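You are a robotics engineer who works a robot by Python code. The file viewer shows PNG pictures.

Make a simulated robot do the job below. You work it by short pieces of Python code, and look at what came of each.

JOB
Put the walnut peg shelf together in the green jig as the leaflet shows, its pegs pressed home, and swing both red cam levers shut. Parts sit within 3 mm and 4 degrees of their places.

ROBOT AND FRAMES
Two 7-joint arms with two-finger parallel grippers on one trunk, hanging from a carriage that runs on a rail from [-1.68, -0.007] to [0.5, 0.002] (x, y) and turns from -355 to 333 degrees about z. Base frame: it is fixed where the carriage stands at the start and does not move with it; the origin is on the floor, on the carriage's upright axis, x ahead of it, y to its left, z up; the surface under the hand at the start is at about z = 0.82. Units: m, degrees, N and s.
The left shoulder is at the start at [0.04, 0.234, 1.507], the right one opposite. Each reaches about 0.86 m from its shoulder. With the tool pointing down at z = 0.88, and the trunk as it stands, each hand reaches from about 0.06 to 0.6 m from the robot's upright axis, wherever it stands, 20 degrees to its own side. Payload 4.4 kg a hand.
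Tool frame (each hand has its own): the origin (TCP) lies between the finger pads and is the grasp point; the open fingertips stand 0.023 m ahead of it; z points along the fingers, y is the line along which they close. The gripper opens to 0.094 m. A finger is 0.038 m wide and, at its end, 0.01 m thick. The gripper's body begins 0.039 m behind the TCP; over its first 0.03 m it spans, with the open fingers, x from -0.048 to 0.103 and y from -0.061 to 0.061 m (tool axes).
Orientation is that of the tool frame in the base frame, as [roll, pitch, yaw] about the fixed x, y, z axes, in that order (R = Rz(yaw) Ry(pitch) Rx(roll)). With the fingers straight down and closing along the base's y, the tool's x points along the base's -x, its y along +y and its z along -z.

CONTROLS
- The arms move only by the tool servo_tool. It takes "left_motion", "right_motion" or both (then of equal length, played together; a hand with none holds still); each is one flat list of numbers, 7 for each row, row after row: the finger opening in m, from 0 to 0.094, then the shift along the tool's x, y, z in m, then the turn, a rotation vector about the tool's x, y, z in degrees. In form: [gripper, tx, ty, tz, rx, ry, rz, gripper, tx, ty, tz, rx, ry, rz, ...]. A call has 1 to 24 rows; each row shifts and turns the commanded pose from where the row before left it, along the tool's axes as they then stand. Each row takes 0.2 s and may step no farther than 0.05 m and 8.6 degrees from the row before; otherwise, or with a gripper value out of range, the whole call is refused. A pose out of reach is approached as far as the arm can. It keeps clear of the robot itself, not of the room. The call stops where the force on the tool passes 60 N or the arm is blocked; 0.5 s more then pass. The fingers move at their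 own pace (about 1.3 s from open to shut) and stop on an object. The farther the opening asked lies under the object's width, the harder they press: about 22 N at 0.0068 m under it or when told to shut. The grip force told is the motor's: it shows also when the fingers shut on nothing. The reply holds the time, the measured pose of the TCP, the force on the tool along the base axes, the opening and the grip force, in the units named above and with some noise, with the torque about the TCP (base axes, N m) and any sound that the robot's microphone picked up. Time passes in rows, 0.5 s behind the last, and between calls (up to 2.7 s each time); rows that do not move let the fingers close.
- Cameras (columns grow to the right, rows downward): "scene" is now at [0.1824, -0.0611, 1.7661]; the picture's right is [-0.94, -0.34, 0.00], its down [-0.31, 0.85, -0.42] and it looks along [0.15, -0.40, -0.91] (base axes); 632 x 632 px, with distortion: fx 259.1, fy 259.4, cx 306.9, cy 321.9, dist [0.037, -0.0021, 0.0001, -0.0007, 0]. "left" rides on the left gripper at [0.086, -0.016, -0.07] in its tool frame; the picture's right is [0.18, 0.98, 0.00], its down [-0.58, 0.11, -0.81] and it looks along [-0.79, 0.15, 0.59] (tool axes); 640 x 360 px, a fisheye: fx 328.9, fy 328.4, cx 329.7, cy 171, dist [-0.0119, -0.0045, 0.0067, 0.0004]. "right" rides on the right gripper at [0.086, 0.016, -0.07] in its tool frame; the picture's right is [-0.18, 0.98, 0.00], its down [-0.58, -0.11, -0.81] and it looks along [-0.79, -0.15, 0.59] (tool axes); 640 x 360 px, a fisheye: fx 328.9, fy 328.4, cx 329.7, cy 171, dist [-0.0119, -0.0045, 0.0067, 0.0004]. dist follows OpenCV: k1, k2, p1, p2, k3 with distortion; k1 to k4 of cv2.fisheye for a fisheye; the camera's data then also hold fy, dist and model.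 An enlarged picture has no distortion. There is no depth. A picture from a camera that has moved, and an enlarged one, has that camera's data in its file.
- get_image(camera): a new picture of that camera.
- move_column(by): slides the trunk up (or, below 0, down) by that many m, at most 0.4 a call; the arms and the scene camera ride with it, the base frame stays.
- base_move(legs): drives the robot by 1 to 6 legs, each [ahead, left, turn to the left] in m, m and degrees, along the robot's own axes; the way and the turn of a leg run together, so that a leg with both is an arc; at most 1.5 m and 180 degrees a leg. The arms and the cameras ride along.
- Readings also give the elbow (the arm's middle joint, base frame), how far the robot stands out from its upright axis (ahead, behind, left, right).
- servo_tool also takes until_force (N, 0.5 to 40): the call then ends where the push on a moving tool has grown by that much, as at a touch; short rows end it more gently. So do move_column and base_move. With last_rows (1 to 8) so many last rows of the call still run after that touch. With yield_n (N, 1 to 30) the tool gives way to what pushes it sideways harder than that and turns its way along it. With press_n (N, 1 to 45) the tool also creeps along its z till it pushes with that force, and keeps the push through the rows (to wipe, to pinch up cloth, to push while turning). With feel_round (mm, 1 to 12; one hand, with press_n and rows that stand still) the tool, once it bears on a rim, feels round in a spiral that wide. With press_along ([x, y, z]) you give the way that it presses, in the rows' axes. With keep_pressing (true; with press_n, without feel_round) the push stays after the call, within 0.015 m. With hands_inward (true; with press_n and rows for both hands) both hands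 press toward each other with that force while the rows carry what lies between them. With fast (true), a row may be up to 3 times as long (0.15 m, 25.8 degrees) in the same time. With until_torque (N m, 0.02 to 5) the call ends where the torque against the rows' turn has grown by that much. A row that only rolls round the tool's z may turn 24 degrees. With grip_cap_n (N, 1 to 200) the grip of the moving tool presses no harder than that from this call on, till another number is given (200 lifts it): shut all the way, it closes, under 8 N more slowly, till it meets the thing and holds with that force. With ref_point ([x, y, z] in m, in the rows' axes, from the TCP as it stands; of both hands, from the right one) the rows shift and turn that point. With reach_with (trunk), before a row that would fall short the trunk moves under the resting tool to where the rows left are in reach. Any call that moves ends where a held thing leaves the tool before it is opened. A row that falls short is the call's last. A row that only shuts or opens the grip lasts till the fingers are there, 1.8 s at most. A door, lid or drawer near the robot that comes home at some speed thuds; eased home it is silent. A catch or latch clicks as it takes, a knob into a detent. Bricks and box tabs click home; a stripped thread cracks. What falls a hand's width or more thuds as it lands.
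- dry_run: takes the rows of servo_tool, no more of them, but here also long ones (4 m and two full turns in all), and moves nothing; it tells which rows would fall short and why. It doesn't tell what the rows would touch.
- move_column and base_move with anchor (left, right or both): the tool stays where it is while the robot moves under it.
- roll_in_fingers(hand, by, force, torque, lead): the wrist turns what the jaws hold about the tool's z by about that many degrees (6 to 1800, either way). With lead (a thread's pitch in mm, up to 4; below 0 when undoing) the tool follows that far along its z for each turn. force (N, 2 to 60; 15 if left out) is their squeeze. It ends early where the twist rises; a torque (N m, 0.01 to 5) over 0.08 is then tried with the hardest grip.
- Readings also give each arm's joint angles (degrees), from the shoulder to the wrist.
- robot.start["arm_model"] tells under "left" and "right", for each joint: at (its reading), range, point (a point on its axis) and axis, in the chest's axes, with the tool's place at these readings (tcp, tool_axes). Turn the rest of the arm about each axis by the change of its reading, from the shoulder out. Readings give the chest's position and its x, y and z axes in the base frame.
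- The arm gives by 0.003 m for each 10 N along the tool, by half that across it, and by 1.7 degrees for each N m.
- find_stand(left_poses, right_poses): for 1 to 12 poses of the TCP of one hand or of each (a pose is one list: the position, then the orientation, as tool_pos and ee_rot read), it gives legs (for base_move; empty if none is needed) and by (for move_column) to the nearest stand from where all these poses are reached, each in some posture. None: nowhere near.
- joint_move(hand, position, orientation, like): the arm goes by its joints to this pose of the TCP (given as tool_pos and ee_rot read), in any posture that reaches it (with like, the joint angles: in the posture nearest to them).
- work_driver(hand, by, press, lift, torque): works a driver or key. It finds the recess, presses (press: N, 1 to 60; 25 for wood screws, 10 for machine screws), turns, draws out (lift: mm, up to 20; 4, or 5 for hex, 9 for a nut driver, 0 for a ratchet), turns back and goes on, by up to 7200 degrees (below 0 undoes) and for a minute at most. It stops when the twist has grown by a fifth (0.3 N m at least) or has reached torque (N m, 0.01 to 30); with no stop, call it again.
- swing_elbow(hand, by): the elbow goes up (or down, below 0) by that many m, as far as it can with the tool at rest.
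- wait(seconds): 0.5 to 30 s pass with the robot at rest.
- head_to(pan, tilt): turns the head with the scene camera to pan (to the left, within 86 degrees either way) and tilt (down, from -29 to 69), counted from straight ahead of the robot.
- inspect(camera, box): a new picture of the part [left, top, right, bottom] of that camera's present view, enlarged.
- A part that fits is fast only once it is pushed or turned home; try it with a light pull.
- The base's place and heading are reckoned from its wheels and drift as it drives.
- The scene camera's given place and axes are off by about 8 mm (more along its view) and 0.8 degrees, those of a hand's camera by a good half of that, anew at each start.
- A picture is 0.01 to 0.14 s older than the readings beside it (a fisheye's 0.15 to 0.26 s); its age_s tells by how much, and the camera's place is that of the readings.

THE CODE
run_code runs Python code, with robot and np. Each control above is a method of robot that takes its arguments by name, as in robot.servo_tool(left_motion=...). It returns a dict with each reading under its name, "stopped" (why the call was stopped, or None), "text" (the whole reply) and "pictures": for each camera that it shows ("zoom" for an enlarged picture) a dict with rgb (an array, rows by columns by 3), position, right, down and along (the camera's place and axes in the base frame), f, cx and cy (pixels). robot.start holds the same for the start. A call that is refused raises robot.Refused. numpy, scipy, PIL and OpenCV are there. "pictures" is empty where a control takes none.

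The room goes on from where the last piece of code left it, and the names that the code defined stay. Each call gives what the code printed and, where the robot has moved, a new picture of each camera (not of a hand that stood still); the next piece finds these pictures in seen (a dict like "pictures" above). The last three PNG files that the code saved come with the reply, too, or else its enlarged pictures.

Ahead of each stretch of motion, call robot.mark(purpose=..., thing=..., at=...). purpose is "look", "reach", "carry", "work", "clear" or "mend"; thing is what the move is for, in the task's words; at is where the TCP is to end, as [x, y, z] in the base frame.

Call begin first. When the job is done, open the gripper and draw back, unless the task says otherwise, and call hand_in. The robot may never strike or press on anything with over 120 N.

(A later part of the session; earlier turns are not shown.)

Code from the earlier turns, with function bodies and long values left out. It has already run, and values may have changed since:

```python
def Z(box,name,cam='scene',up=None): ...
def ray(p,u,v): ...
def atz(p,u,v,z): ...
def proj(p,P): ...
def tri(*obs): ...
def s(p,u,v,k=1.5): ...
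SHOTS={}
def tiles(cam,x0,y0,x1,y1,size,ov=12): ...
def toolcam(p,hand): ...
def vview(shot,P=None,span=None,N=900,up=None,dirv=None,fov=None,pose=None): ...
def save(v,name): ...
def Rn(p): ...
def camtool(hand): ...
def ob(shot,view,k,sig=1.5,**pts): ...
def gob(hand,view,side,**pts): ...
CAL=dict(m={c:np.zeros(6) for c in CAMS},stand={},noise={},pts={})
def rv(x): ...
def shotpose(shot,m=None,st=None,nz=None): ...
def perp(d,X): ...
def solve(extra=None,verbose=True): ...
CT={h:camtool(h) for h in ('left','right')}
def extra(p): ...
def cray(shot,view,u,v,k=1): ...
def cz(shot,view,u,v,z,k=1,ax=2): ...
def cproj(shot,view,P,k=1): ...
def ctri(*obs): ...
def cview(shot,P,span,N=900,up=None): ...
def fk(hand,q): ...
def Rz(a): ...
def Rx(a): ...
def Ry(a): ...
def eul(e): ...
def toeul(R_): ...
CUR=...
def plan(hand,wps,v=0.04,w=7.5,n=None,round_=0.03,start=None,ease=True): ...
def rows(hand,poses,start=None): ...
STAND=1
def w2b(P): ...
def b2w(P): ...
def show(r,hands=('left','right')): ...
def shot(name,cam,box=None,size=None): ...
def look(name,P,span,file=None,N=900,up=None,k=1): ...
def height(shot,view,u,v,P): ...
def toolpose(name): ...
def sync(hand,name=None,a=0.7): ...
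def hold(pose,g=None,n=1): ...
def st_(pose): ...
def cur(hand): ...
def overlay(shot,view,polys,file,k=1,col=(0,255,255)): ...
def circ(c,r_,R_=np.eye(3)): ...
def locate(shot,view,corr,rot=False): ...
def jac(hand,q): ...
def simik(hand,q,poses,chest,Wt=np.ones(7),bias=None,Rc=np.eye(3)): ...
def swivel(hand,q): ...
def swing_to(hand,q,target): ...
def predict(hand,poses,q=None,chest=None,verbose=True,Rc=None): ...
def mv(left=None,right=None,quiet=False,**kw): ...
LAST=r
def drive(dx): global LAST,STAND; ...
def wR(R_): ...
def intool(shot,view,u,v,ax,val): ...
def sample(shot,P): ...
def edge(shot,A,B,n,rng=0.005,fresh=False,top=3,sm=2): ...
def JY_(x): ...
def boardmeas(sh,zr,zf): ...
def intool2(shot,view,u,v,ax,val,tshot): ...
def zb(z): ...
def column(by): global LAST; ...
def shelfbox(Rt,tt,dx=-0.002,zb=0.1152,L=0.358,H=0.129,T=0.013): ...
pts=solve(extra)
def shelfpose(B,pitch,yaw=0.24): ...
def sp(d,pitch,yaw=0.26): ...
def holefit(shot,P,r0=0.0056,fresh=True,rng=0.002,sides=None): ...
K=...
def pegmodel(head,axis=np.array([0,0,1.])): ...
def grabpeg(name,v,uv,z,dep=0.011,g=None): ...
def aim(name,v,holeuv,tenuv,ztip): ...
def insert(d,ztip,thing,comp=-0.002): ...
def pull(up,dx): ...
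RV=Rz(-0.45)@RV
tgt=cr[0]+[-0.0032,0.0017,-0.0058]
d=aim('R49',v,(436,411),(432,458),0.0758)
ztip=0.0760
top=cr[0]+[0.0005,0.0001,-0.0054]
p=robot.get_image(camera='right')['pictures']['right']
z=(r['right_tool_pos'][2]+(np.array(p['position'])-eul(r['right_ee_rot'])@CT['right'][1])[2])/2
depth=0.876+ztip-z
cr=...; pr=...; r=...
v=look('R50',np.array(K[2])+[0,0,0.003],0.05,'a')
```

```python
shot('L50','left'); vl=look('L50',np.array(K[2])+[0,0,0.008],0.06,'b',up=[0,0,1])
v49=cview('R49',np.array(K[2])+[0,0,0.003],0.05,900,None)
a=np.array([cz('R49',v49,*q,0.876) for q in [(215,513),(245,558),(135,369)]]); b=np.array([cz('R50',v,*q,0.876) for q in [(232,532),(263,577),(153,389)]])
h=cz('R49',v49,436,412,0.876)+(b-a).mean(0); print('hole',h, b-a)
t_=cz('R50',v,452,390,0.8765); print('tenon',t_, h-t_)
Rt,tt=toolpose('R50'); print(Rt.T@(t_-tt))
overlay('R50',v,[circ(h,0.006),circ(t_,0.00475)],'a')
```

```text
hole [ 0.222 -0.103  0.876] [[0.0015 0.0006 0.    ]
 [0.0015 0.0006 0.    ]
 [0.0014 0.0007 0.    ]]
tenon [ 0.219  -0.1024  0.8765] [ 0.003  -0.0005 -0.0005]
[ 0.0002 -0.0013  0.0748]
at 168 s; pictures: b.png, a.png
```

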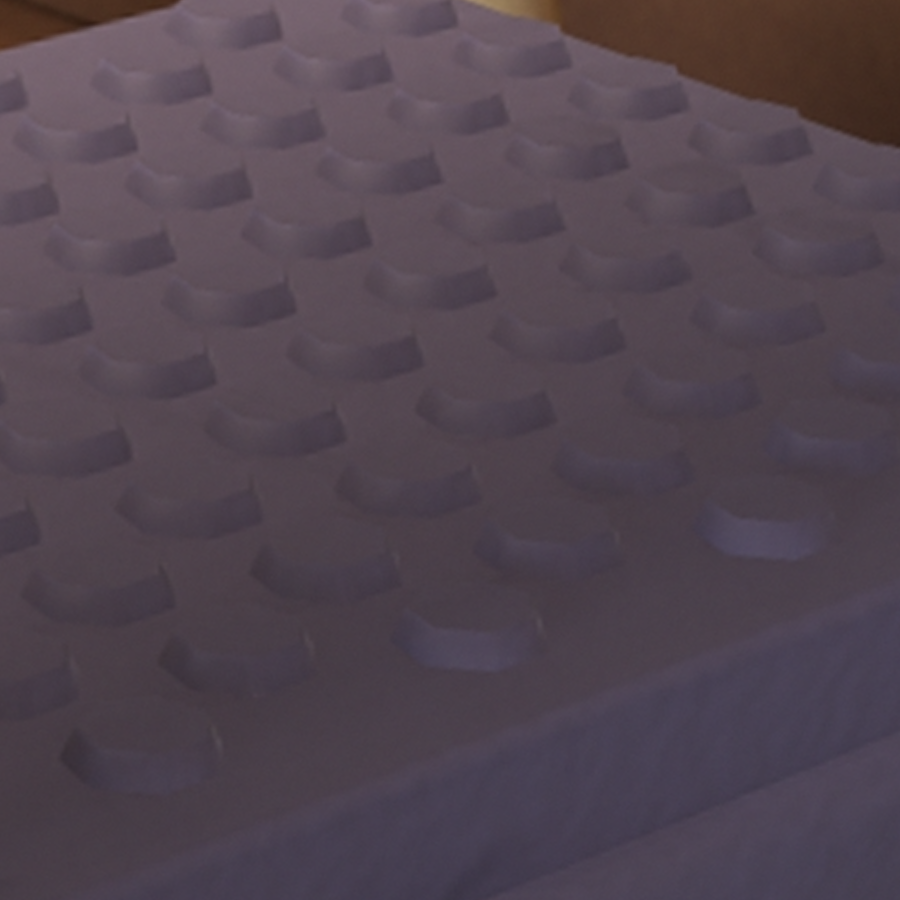

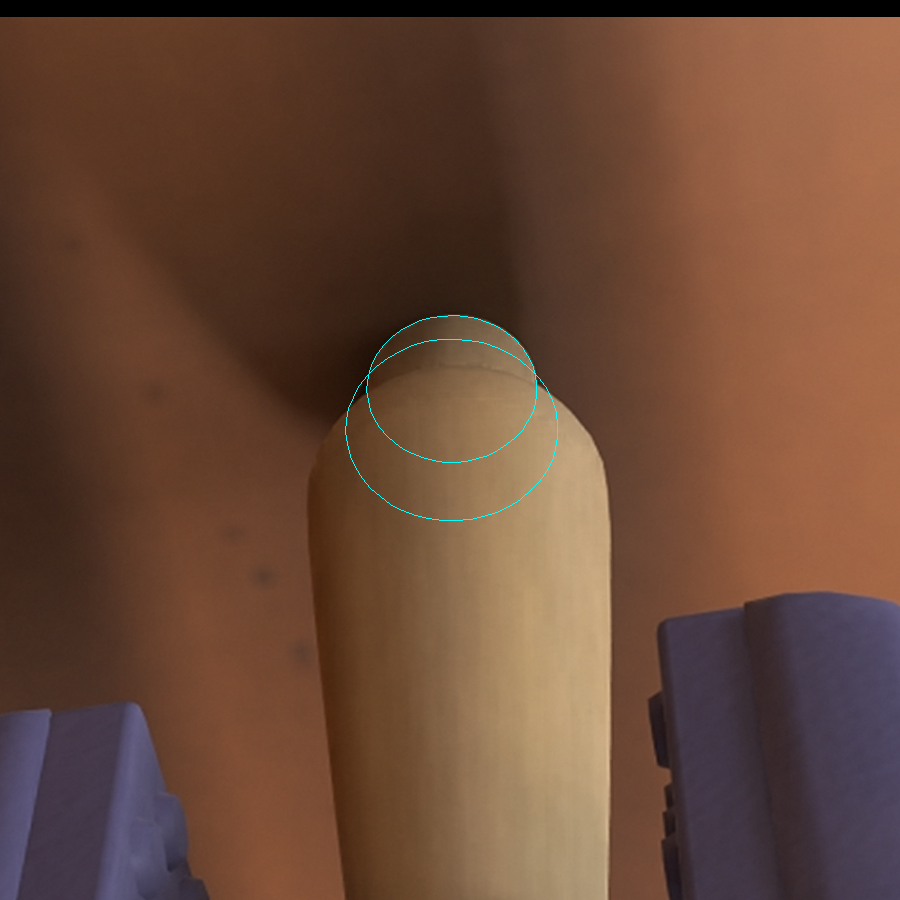

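```python
cr=cur('right'); print(cr[0]); tgt=cr[0]+[0.0032,-0.0005,0.0012]
pr=plan('right',[(cr[0]+[0.001,0,0.0015],None,None)],n=1,ease=False); pr+=plan('right',[(tgt,None,None)],start=st_(pr[-1]),n=1,ease=False)
robot.mark(purpose='mend',thing='fourth peg off the rim and over its hole',at=list(map(float,tgt)))
r=mv(right=pr)
shot('R51','right'); v=look('R51',np.array(K[2])+[0,0,0.003],0.05,'a')
print(toolpose('R51')[1])
```

```text
[ 0.2184 -0.1003  0.9518]
t 168.5 stopped None out [0.415, 0.095, 0.405, 0.298] chest [-0.1458, 0.0, 1.617] {"right joints allow a turn about the tool's z of": [20.0, -260.0], 'stops so far': 1}
  right [0.2214, -0.1023, 0.9525] [179.9, 0.3, -179.7] F [0.3, -0.1, -1.1] T [0.01, -0.01, 0.03] w 0.0185 22.3 q [1.4, -6.7, -13.5, 68.5, -6.6, -71.3, 15.0] el [-0.0649, -0.1829, 1.2454] | cmd [ 0.2216 -0.1008  0.953 ]
[ 0.221  -0.1026  0.9523]
at 169 s; pictures: scene, a.png
```

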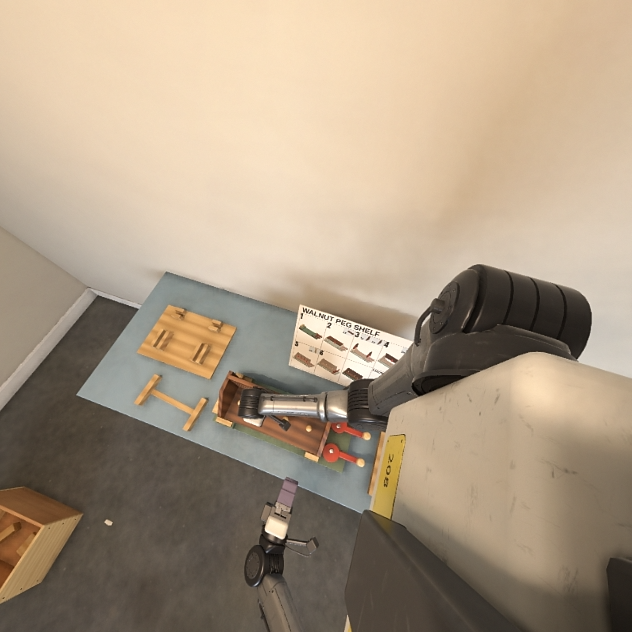

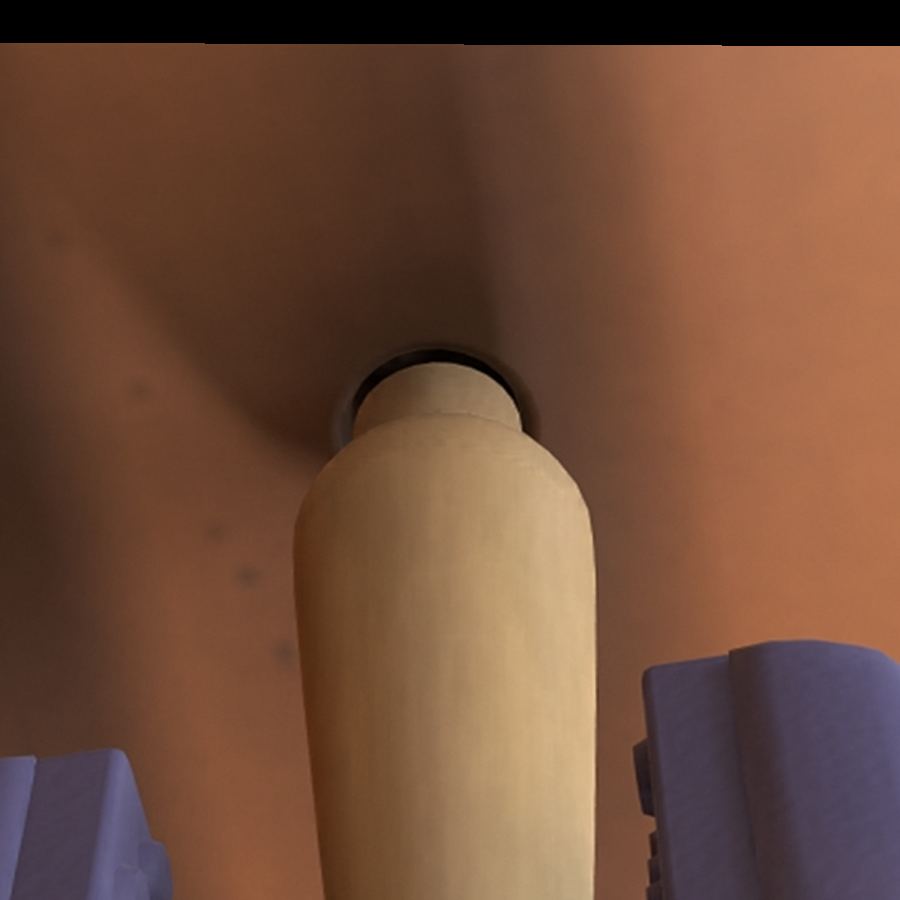

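```python
ztip=0.0757
cr=cur('right'); top=cr[0]+[0.0006,0.0,-0.001]
pr=plan('right',[(top,None,None)],n=1,ease=False); pr+=plan('right',[(top+[0,0,-0.0125],None,None)],start=st_(pr[-1]),n=6,ease=False)
robot.mark(purpose='work',thing='fourth peg pressed home',at=list(map(float,top-[0,0,0.0105])))
r=mv(right=pr,until_force=8)
p=robot.get_image(camera='right')['pictures']['right']; z=(r['right_tool_pos'][2]+(np.array(p['position'])-eul(r['right_ee_rot'])@CT['right'][1])[2])/2
depth=0.876+ztip-z; print('tenon depth',depth)
CUR['right']['p'][:2]=top[:2]; CUR['right']['R']=cr[1]
if depth>=0.0030:
    cr=cur('right')
    pr=plan('right',[(cr[0]+[-0.0025,0,-(0.0105-depth)-0.0085],None,None)],n=7,ease=False); pr+=hold(pr[-1],n=1)
    r=mv(right=pr,until_force=35)
shot('R52','right'); v=look('R52',np.array(K[2])+[0,0,0.003],0.05,'a')
print(toolpose('R52')[1])
```

```text
t 170.3 stopped stopped in row 7 (right hand): the force on the tool changed by as much as was asked; the commanded pose now lies on the row's line, as far along as the tool got out [0.416, 0.095, 0.405, 0.298] chest [-0.1458, 0.0, 1.6169] {"right joints allow a turn about the tool's z of": [20.0, -260.0], 'stops so far': 1, 'stopped in row 7 (right hand)': "the force on the tool changed by as much as was asked; the commanded pose now lies on the row's line, as far along as the tool got"}
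  right [0.2219, -0.102, 0.9456] [179.9, 0.3, -179.6] F [-0.5, -0.3, -1.7] T [-0.02, -0.04, -0.03] w 0.0187 22.3 q [2.2, -6.8, -13.5, 66.3, -6.6, -69.8, 15.2] el [-0.0607, -0.1864, 1.2477] | cmd [ 0.2219 -0.102   0.9456]
tenon depth 0.006237759315752545
t 172.1 stopped None out [0.416, 0.094, 0.404, 0.298] chest [-0.1454, -0.0001, 1.6171] {"right joints allow a turn about the tool's z of": [20.0, -260.0], 'heard': 'snap', 'stops so far': 1}
  right [0.2211, -0.0999, 0.9399] [179.8, 0.7, -179.5] F [0.5, -0.3, 15.7] T [0.01, -0.05, 0.0] w 0.0189 22.0 q [2.3, -6.9, -13.5, 64.9, -6.5, -68.2, 15.3] el [-0.0619, -0.1814, 1.2472] | cmd [ 0.2197 -0.1008  0.9328]
[ 0.2213 -0.1009  0.9398]
at 172 s; pictures: scene, right, a.png
```

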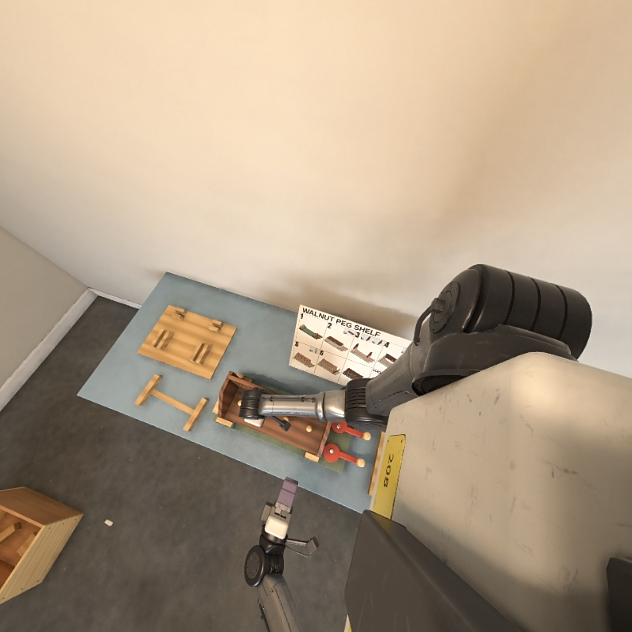

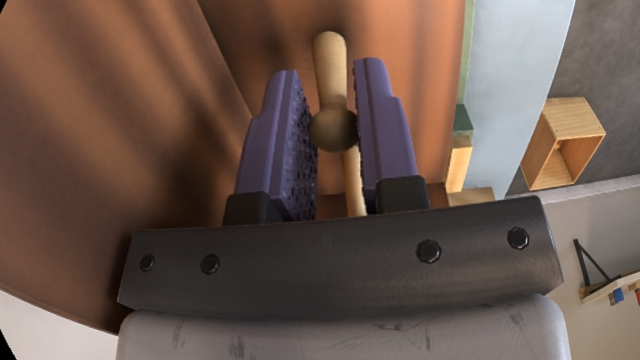

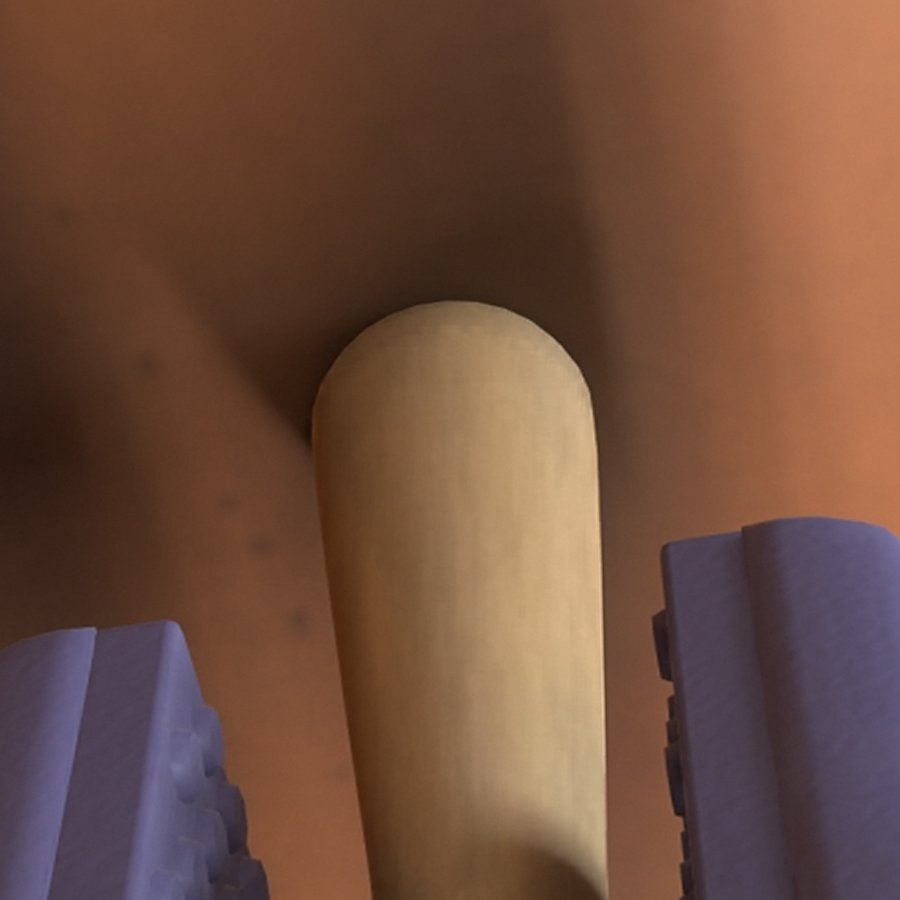

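```python
robot.mark(purpose='work',thing='light pull on the fourth peg',at=[0.2217,-0.101,0.9425])
r=pull(0.0100,0.002)
shot('R53','right'); v=look('R53',np.array(K[2])+[0,0,0.003],0.05,'a')
print(toolpose('R53')[1])
```

```text
t 173.4 stopped None out [0.414, 0.095, 0.405, 0.298] chest [-0.146, 0.0001, 1.6169] {'left_mean force': [0.16, -0.27, 0.61], 'right_mean force': [-0.1, 0.88, -8.12], "right joints allow a turn about the tool's z of": [20.0, -260.0], 'stops so far': 1}
  right [0.2192, -0.1014, 0.9412] [179.7, 0.0, -179.6] F [-1.2, 1.2, -8.7] T [0.07, 0.04, 0.04] w 0.0183 22.0 q [2.2, -6.7, -13.3, 65.4, -6.1, -69.1, 14.9] el [-0.0605, -0.1839, 1.246] | cmd [ 0.2217 -0.1008  0.9428]
[ 0.2197 -0.1022  0.9403]
at 173 s; pictures: scene, a.png
```

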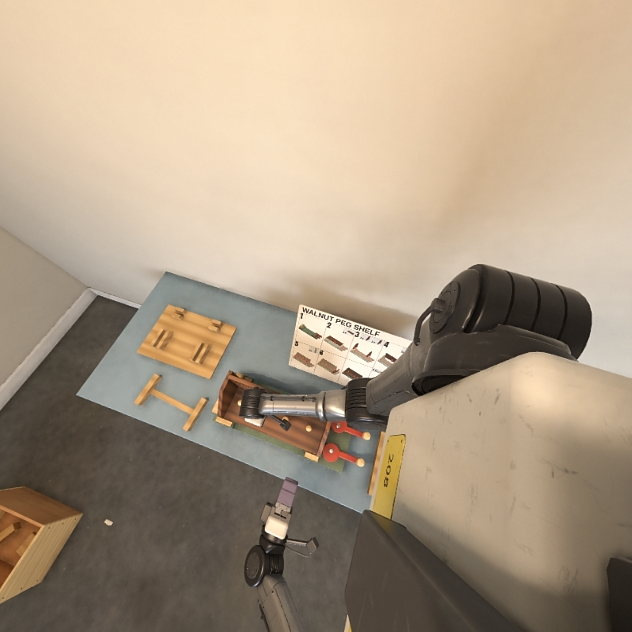

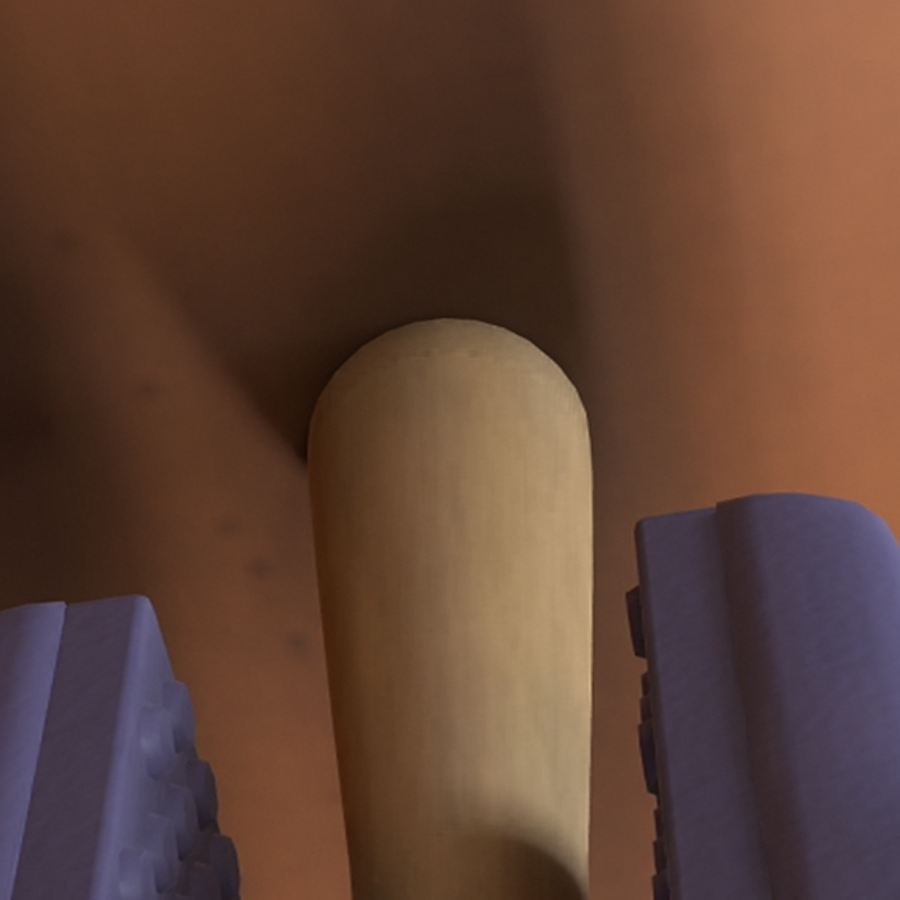

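```python
sc=[(k,np.round(s['full']['position'],3).tolist()) for k,s in SHOTS.items() if s['cam']=='scene']; print(sc)
kmin=min(sc,key=lambda x:x[1][0])[0]; print(kmin)
from PIL import Image
Image.fromarray(np.hstack([robot.start['pictures']['scene']['rgb'],SHOTS[kmin]['full']['rgb']])).save('a.png')
P1=np.array(pts['piv1']); P2=np.array(pts['piv2']); RK=0.095; ZG=0.909
def arc1(t): return (np.array([P1[0]-RK*np.cos(np.radians(t)),P1[1]-RK*np.sin(np.radians(t)),ZG]),Rz(t)@RV,0.0)
def arc2(t): return (np.array([P2[0]-RK*np.cos(np.radians(t)),P2[1]+RK*np.sin(np.radians(t)),ZG]),Rz(90-t)@RV,0.0)
ch=np.array(LAST['chest position']); cr=cur('right')
for dx in (0,-0.1,-0.15,-0.2,-0.25,-0.3,-0.355):
    s=dict(p=np.array([cr[0][0]+dx,cr[0][1],cr[0][2]]),R=RV,g=0.04)
    A=plan('right',[(s['p']+[0,0,0.12],None,None),([-0.135,-0.149,1.06],None,None),arc1(0)],start=s)
    B=[arc1(t) for t in np.linspace(0,92,16)]
    C=plan('right',[(B[-1][0]+[0,0,0.05],None,None),(arc2(0)[0]+[0,0,0.05],None,None),arc2(0)],start=st_(B[-1]))
    D=[arc2(t) for t in np.linspace(0,92,16)]
    print('dx',dx)
    Q,E,mg=predict('right',A+B+C+D,chest=ch+[dx,0,0])
    for i in (len(A),len(A+B),len(A+B+C)): print('   ',np.round(Q[i-1]),E[i-1])
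```

```text
[('S0', [0.182, -0.061, 1.766]), ('S1', [-0.174, -0.063, 1.766]), ('S2', [-0.174, -0.063, 1.766]), ('S4', [-0.174, -0.063, 1.766]), ('S5', [-0.174, -0.062, 1.766]), ('S6', [0.582, -0.059, 1.766]), ('S7', [0.582, -0.059, 1.766]), ('S8', [0.582, -0.059, 1.766]), ('S9', [0.582, -0.059, 1.767]), ('S10', [0.164, -0.062, 1.766]), ('S11', [0.164, -0.062, 1.767]), ('S12', [0.164, -0.062, 1.767]), ('S13', [0.164, -0.062, 1.766]), ('S14', [0.164, -0.062, 1.766]), ('S16', [0.164, -0.062, 1.766]), ('S17', [-0.086, -0.063, 1.876]), ('S18', [-0.087, -0.063, 1.876]), ('S19', [-0.087, -0.063, 1.876]), ('S20', [-0.087, -0.063, 1.876]), ('S21', [0.425, -0.062, 1.876]), ('S23', [0.425, -0.062, 1.876]), ('S24', [-0.082, -0.064, 1.876]), ('S25', [-0.083, -0.064, 1.876]), ('S26', [-0.083, -0.064, 1.876]), ('S27', [-0.083, -0.064, 1.876]), ('S28', [-0.083, -0.064, 1.876]), ('S34', [-0.083, -0.064, 1.877]), ('S36', [-0.083, -0.064, 1.877]), ('S38', [-0.083, -0.064, 1.877]), ('S40', [0.036, -0.063, 1.877]), ('S46', [0.037, -0.063, 1.877])]
S1
dx 0
right elbow ymin -0.446 zmin 1.245 end [-0.2347 -0.1299  1.279 ] q [-25. -14. -26.  70. -28. -55.  37.] margin [ 12.   9.  89.  24. 136.  23. 133.] sw 15
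    [-41.   3. -18.  87. -13. -47.  24.] [-0.3319 -0.2426  1.3151]
    [-16.  35. -52.  87.   9. -50. -39.] [-0.1795 -0.4267  1.3019]
    [-23.  15. -58.  82. -14. -57. -25.] [-0.2368 -0.3057  1.2711]
dx -0.1
right elbow ymin -0.424 zmin 1.245 end [-0.2573 -0.1207  1.2622] q [-13. -16. -23.  63. -23. -59.  33.] margin [ 26.   7.  93.  26. 141.  24. 122.] sw 12
    [-31.   1. -16.  86.  -8. -56.  18.] [-0.3731 -0.2328  1.2793]
    [ -7.  30. -47.  81.  18. -55. -50.] [-0.2295 -0.4034  1.2818]
    [-14.  13. -54.  81.  -4. -61. -33.] [-0.2821 -0.2959  1.2536]
dx -0.15
right elbow ymin -0.408 zmin 1.245 end [-0.2616 -0.1171  1.26  ] q [ -5. -17. -21.  57. -20. -60.  33.] margin [ 33.   6.  95.  29. 143.  23. 116.] sw 12
    [-25.   0. -15.  83.  -7. -59.  16.] [-0.3875 -0.227   1.2642]
    [ -2.  27. -45.  76.  21. -57. -56.] [-0.2503 -0.3867  1.2734]
    [-10.  12. -52.  78.  -0. -63. -38.] [-0.3022 -0.2867  1.2474]
dx -0.2
right elbow ymin -0.389 zmin 1.242 end [-0.2599 -0.1138  1.2644] q [  3. -17. -20.  49. -18. -59.  32.] margin [ 40.   6.  97.  33. 141.  23. 110.] sw 12
    [-18.  -1. -13.  80.  -6. -62.  15.] [-0.3978 -0.2213  1.2522]
    [  3.  24. -42.  70.  23. -58. -62.] [-0.2674 -0.3669  1.2675]
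    [ -5.  10. -50.  74.   3. -64. -42.] [-0.3204 -0.2748  1.2435]
dx -0.25
right elbow ymin -0.367 zmin 1.242 end [-0.2482 -0.1094  1.2802] q [ 13. -18. -19.  36. -15. -55.  33.] margin [ 47.   5. 100.  34. 139.  23. 105.] sw 13
    [-12.  -2. -12.  75.  -5. -63.  13.] [-0.4044 -0.216   1.2445]
    [  9.  20. -40.  62.  25. -58. -67.] [-0.2797 -0.3434  1.2659]
    [  0.   7. -47.  69.   6. -64. -46.] [-0.3365 -0.2599  1.2426]
dx -0.3
right elbow ymin -0.342 zmin 1.241 end [-0.2358 -0.1048  1.3093] q [ 24. -19. -19.  20. -11. -50.  34.] margin [ 55.   4. 103.  18. 138.  23.  99.] sw 15
    [ -5.  -3. -11.  68.  -4. -64.  12.] [-0.4072 -0.2111  1.2419]
    [ 16.  15. -37.  50.  26. -57. -73.] [-0.2853 -0.315   1.271 ]
    [  5.   4. -44.  62.   8. -63. -50.] [-0.3501 -0.2415  1.2457]
dx -0.355
right elbow ymin -0.372 zmin 1.242 end [-0.2513 -0.1041  1.3354] q [ 37. -16. -93.  11.  59. -44.  44.] margin [ 63. -16.  34. -41. 105.  24.  90.] sw 93
    [  4.  -4. -10.  58.  -3. -63.  12.] [-0.4052 -0.2059  1.2468]
    [ 26.   8. -32.  29.  26. -52. -82.] [-0.2734 -0.2712  1.2946]
    [ 12.   0. -40.  51.   9. -61. -56.] [-0.3607 -0.2156  1.2559]
at 173 s; pictures: a.png
```

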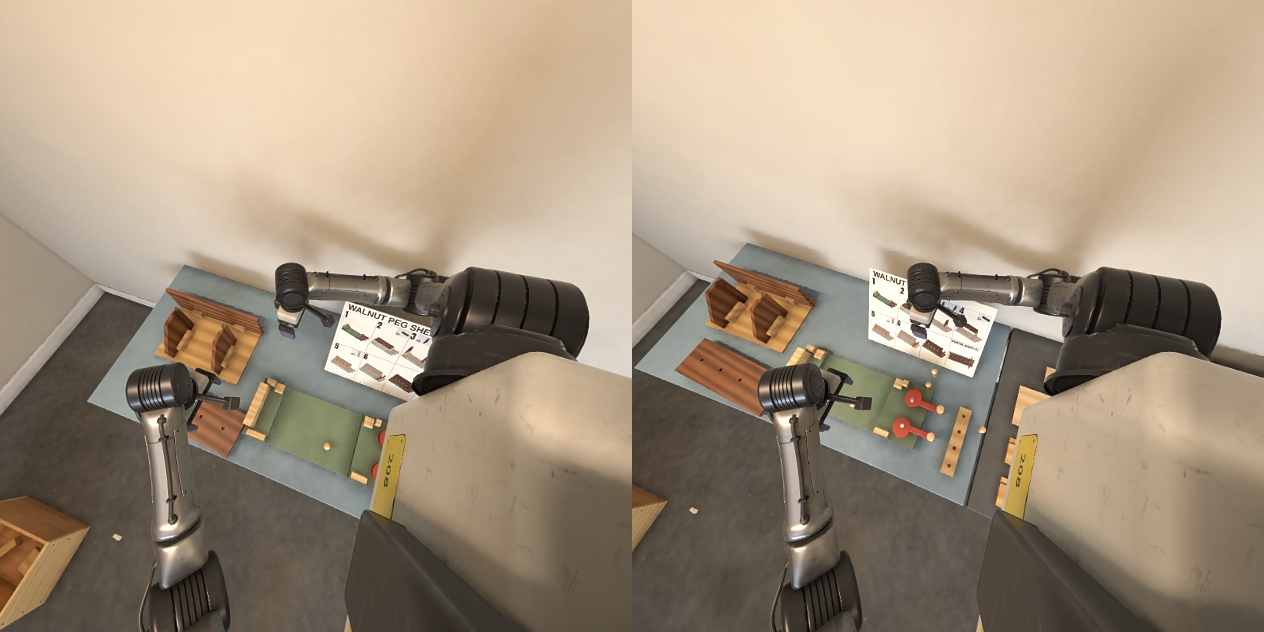

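```python
cr=cur('right'); p0=cr[0]+[-0.001,-0.0005,-0.003]
pr=[(p0,cr[1],0.0)]+hold((p0,cr[1],0.038),0.038,1)
pr+=plan('right',[(np.array([p0[0],p0[1],1.06]),None,0.038)],start=st_(pr[-1]),v=0.03)
cl=cur('left'); pl=[cl,cl]+plan('left',[(cl[0]+[0,0.08,0],None,None)],n=len(pr)-2)
robot.mark(purpose='clear',thing='fourth peg',at=list(map(float,pr[-1][0])))
r=mv(left=pl,right=pr)
shot('R54','right'); v=look('R54',np.array([0.28,-0.11,0.9]),0.25,'a',k=2)
shot('L54','left'); vl=look('L54',np.array([0.18,-0.10,0.92]),0.42,'b',up=[0,0,1],k=2)
```

```text
t 175.9 stopped None out [0.415, 0.096, 0.44, 0.298] chest [-0.1457, 0.0001, 1.617] {"left joints allow a turn about the tool's z of": [130.0, -230.0], "right joints allow a turn about the tool's z of": [10.0, -280.0], 'stops so far': 1}
  left [0.0535, 0.1446, 1.0183] [-91.3, 0.3, -179.9] F [-0.5, 0.9, 0.0] T [-0.02, 0.02, 0.01] w 0.0598 0.0 q [-13.0, 22.4, -26.1, 66.6, 121.2, -75.8, -45.5] el [-0.1529, 0.3643, 1.2658] | cmd [0.0544 0.1442 1.0199]
  right [0.2205, -0.101, 1.0608] [179.9, 0.2, -179.6] F [-0.2, -0.6, -0.4] T [0.02, 0.0, -0.01] w 0.0386 0.0 q [-3.0, -6.9, -14.4, 92.7, -7.4, -91.3, 13.1] el [-0.0949, -0.186, 1.246] | cmd [ 0.2207 -0.1013  1.06  ]
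at 176 s; pictures: scene, right, left, a.png, b.png
```

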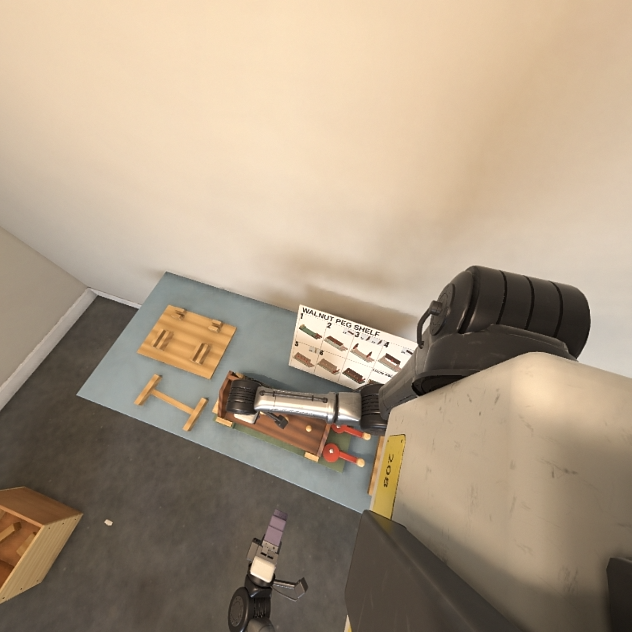

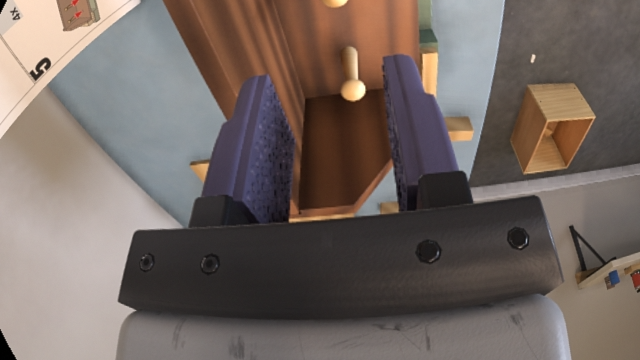

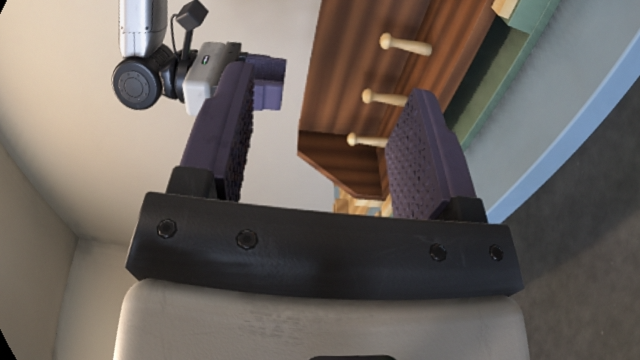

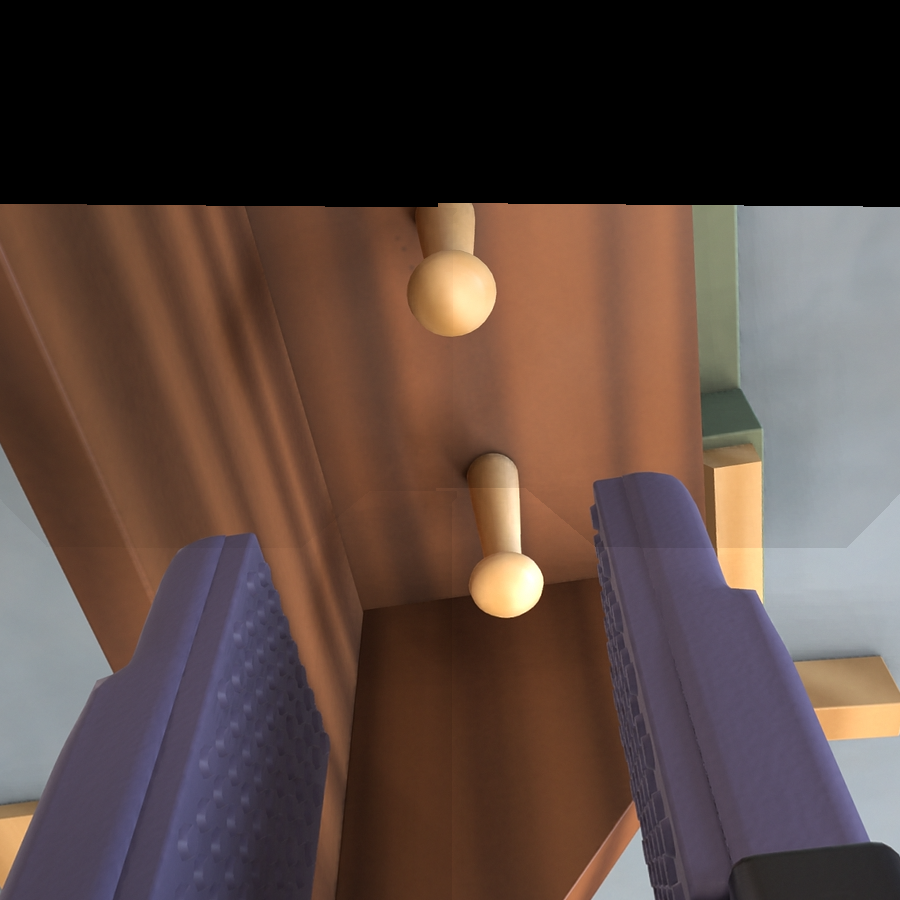

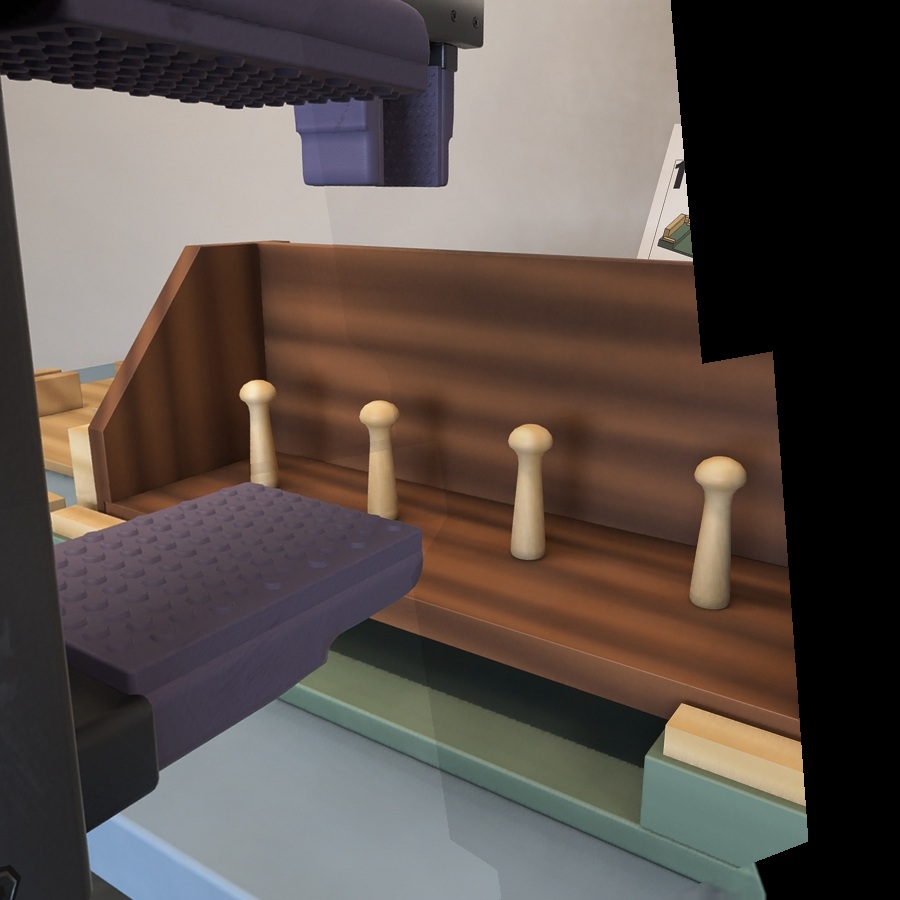

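```python
robot.mark(purpose='reach',thing='rear red cam lever',at=[-0.135,-0.149,0.909])
r=drive(-0.22)
shot('S55','scene'); vs=look('S55',np.array([-0.07,-0.11,0.88]),0.36,'a',k=2)
v2=look('S55',np.array([0.0,-0.37,0.94]),0.46,'b',k=2,up=[0,-0.5,0.87])
shot('L55','left'); vl=look('L55',np.array([-0.02,-0.10,0.90]),0.25,'c',up=[0,0,1],k=2)
```

```text
t 177.8 stopped None out [0.415, 0.096, 0.44, 0.298] chest [-0.3624, -0.0013, 1.6173] {'stops so far': 1}
  left [-0.1655, 0.1418, 1.0174] [-91.3, 0.3, 180.0] F [-0.6, -0.1, 0.4] T [0.01, 0.01, 0.0] w 0.0598 0.0 q [-13.0, 22.4, -26.1, 66.6, 121.2, -75.8, -45.5] el [-0.3715, 0.3623, 1.2673] | cmd [-0.1621  0.1425  1.0202]
  right [0.0033, -0.1046, 1.061] [179.7, 0.1, -179.7] F [-0.5, 1.5, 0.8] T [-0.03, -0.02, -0.04] w 0.0386 0.1 q [-3.0, -6.9, -14.4, 92.7, -7.4, -91.3, 13.1] el [-0.3132, -0.1835, 1.2487] | cmd [ 0.0038 -0.1033  1.0603]
at 178 s; pictures: scene, right, left, a.png, b.png, c.png
```

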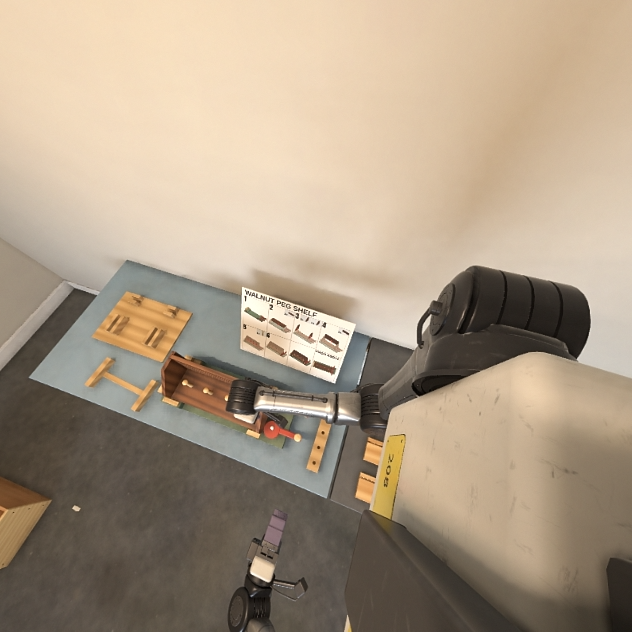

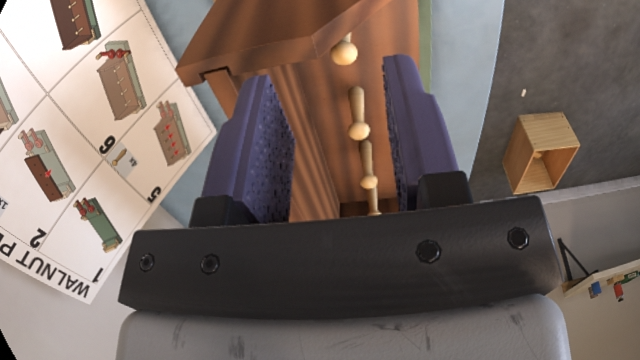

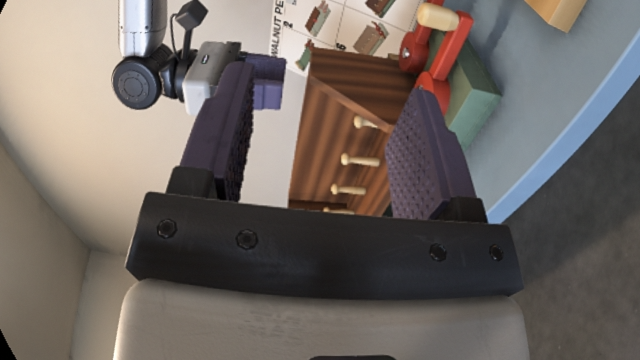

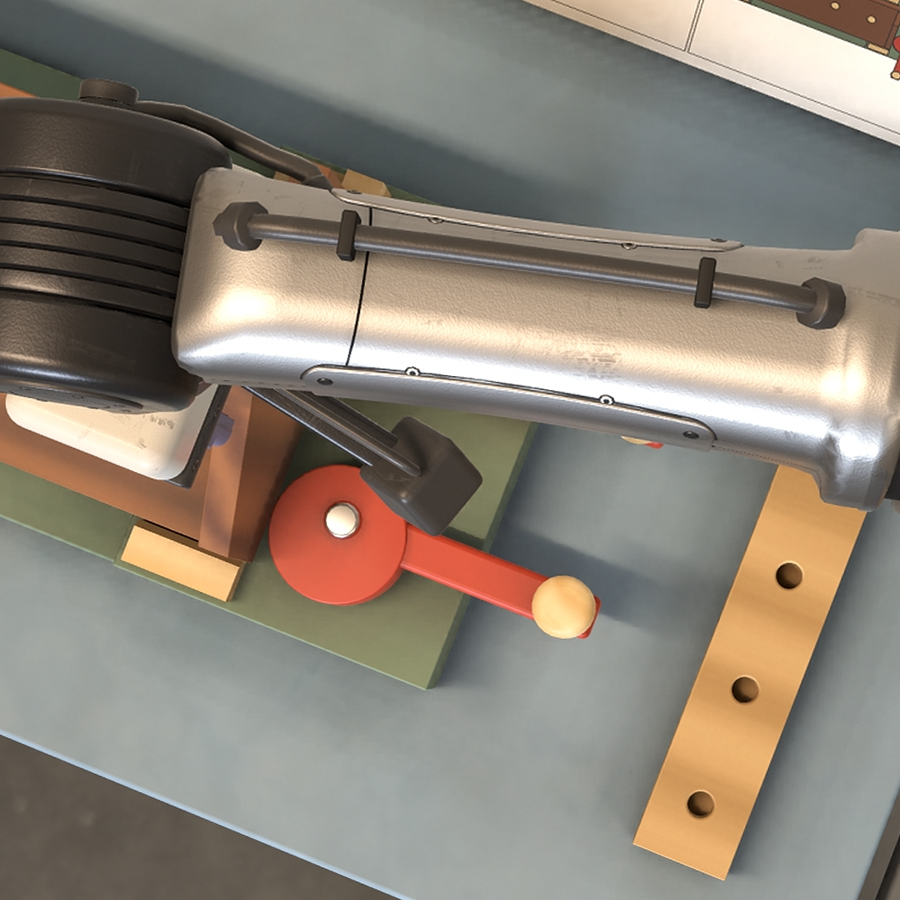

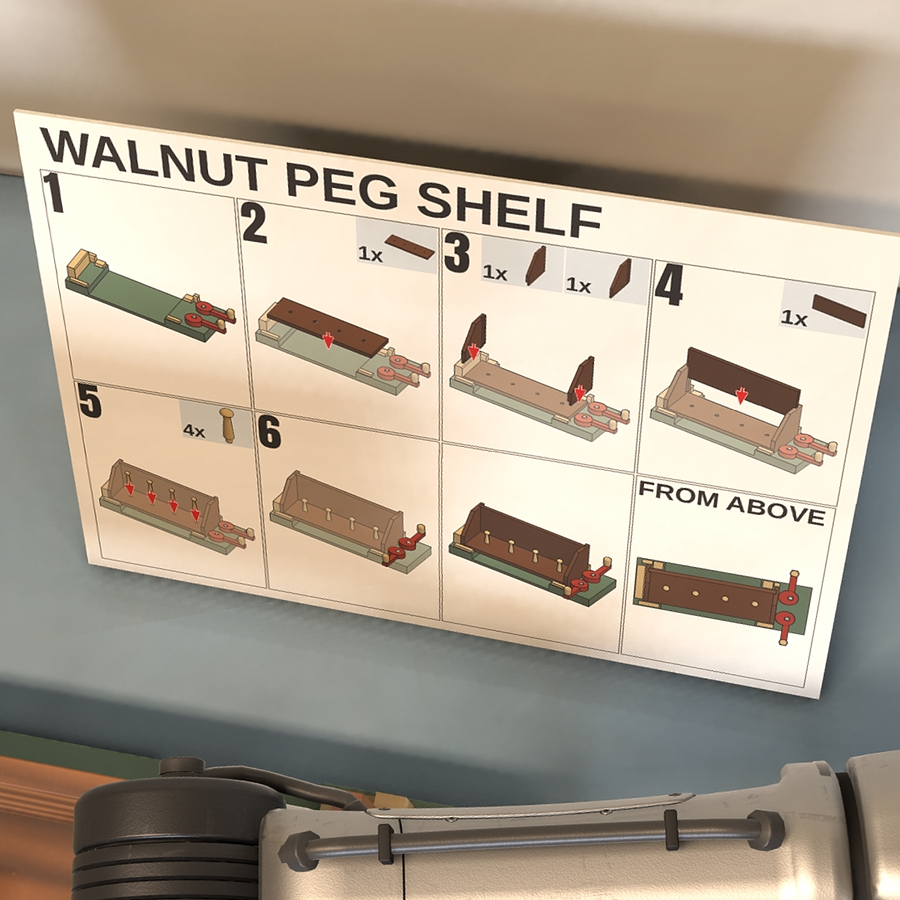

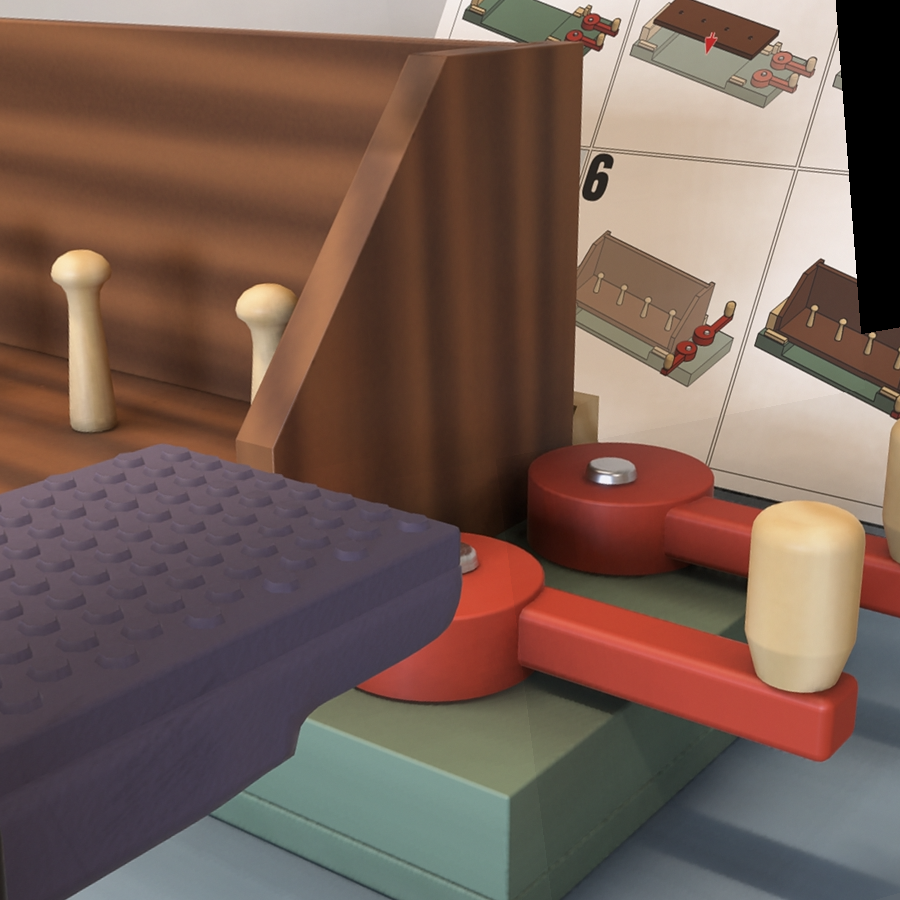

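```python
ob={'piv2':(342,519),'H4':(701,804),'H3':(745,689),'H2':(789,575),'jRF':(428,687),'hoA':(635,845),'hoB':(724,878)}
e=[]
for k,uv in ob.items():
    q=cz('S55',vs,*uv,pts[k][2]); e.append(np.array(pts[k])-q); print(k,q,e[-1])
print(np.mean(e,0),CAL['stand'][STAND])
print('knob2 scene',cz('S55',vs,563,607,0.912))
print('left: piv1',cz('L55',vl,612,466,0.886),'jRF',cz('L55',vl,510,797,0.8595),'knob top',cz('L55',vl,808,516,0.916))
```

```text
piv2 [-0.0411 -0.0682  0.8861] [0.001  0.0008 0.    ]
H4 [-0.2153 -0.0151  0.8431] [0.0016 0.0009 0.    ]
H3 [-0.2149 -0.0651  0.8435] [0.0011 0.0009 0.    ]
H2 [-0.2146 -0.1149  0.8437] [ 0.0012  0.0008 -0.    ]
jRF [-0.0955 -0.0181  0.8589] [ 0.0009  0.0017 -0.    ]
hoA [-0.1966  0.0104  0.8437] [0.0025 0.0004 0.    ]
hoB [-0.2347  0.009   0.8443] [0.0006 0.0016 0.    ]
[0.0013 0.001  0.    ] [ 0.0002 -0.0008  0.0004]
knob2 scene [-0.1368 -0.0682  0.912 ]
left: piv1 [-0.0433 -0.1497  0.886 ] jRF [-0.0976 -0.0173  0.8595] knob top [-0.1365 -0.0734  0.916 ]
at 178 s; pictures: none, as the robot has not moved
```

```python
CAL['stand'][STAND][:2]+=[0.0016,0.001]
print(ctri(('S55',vs,563,607),('L55',vl,808,516)))
q=cz('S55',vs,563,607,0.912); print('radius',np.linalg.norm((q-P2)[:2]), q)
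print('disc centre',cz('S55',vs,338,535,0.882)-P2, 'rim',cz('S55',vs,272,515,0.882))
RK=0.095; k1=arc1(0)[0]
cr=cur('right')
pr=plan('right',[(w2b([-0.085,-0.133,1.055]),None,0.045),(w2b([k1[0],k1[1],1.0]),wR(RV),0.05),(w2b([k1[0],k1[1],0.955]),None,0.05)],v=0.04,round_=0.04)
print([np.round(p[0],3).tolist() for p in pr])
robot.mark(purpose='reach',thing='rear red cam lever',at=list(map(float,w2b(k1))))
r=mv(right=pr)
shot('R56','right'); v=look('R56',np.array([k1[0]+0.03,k1[1],0.90]),0.13,'a',k=2)
print(toolpose('R56')[1])
```

```text
(array([-0.1361, -0.0675,  0.9179]), array([0.0007, 0.0007]))
radius 0.095125729245394 [-0.1352 -0.0672  0.912 ]
disc centre [ 0.0003  0.0067 -0.0041] rim [-0.012  -0.0583  0.882 ]
[[-0.014, -0.109, 1.059], [-0.05, -0.121, 1.057], [-0.084, -0.132, 1.049], [-0.111, -0.141, 1.028], [-0.133, -0.148, 0.999], [-0.137, -0.15, 0.97], [-0.137, -0.15, 0.955]]
t 180.3 stopped None out [0.277, 0.132, 0.44, 0.292] chest [-0.3629, -0.0013, 1.6173] {"right joints allow a turn about the tool's z of": [30.0, -290.0], 'stops so far': 1}
  right [-0.1362, -0.1518, 0.9552] [179.6, 0.2, -179.7] F [-0.5, 0.8, 0.0] T [0.04, -0.03, 0.0] w 0.0493 0.0 q [-19.9, -0.7, -13.3, 89.8, -5.3, -70.3, 13.2] el [-0.4233, -0.2214, 1.2548] | cmd [-0.1366 -0.1495  0.955 ]
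[-0.1349 -0.1511  0.9548]
at 180 s; pictures: scene, right, a.png
```

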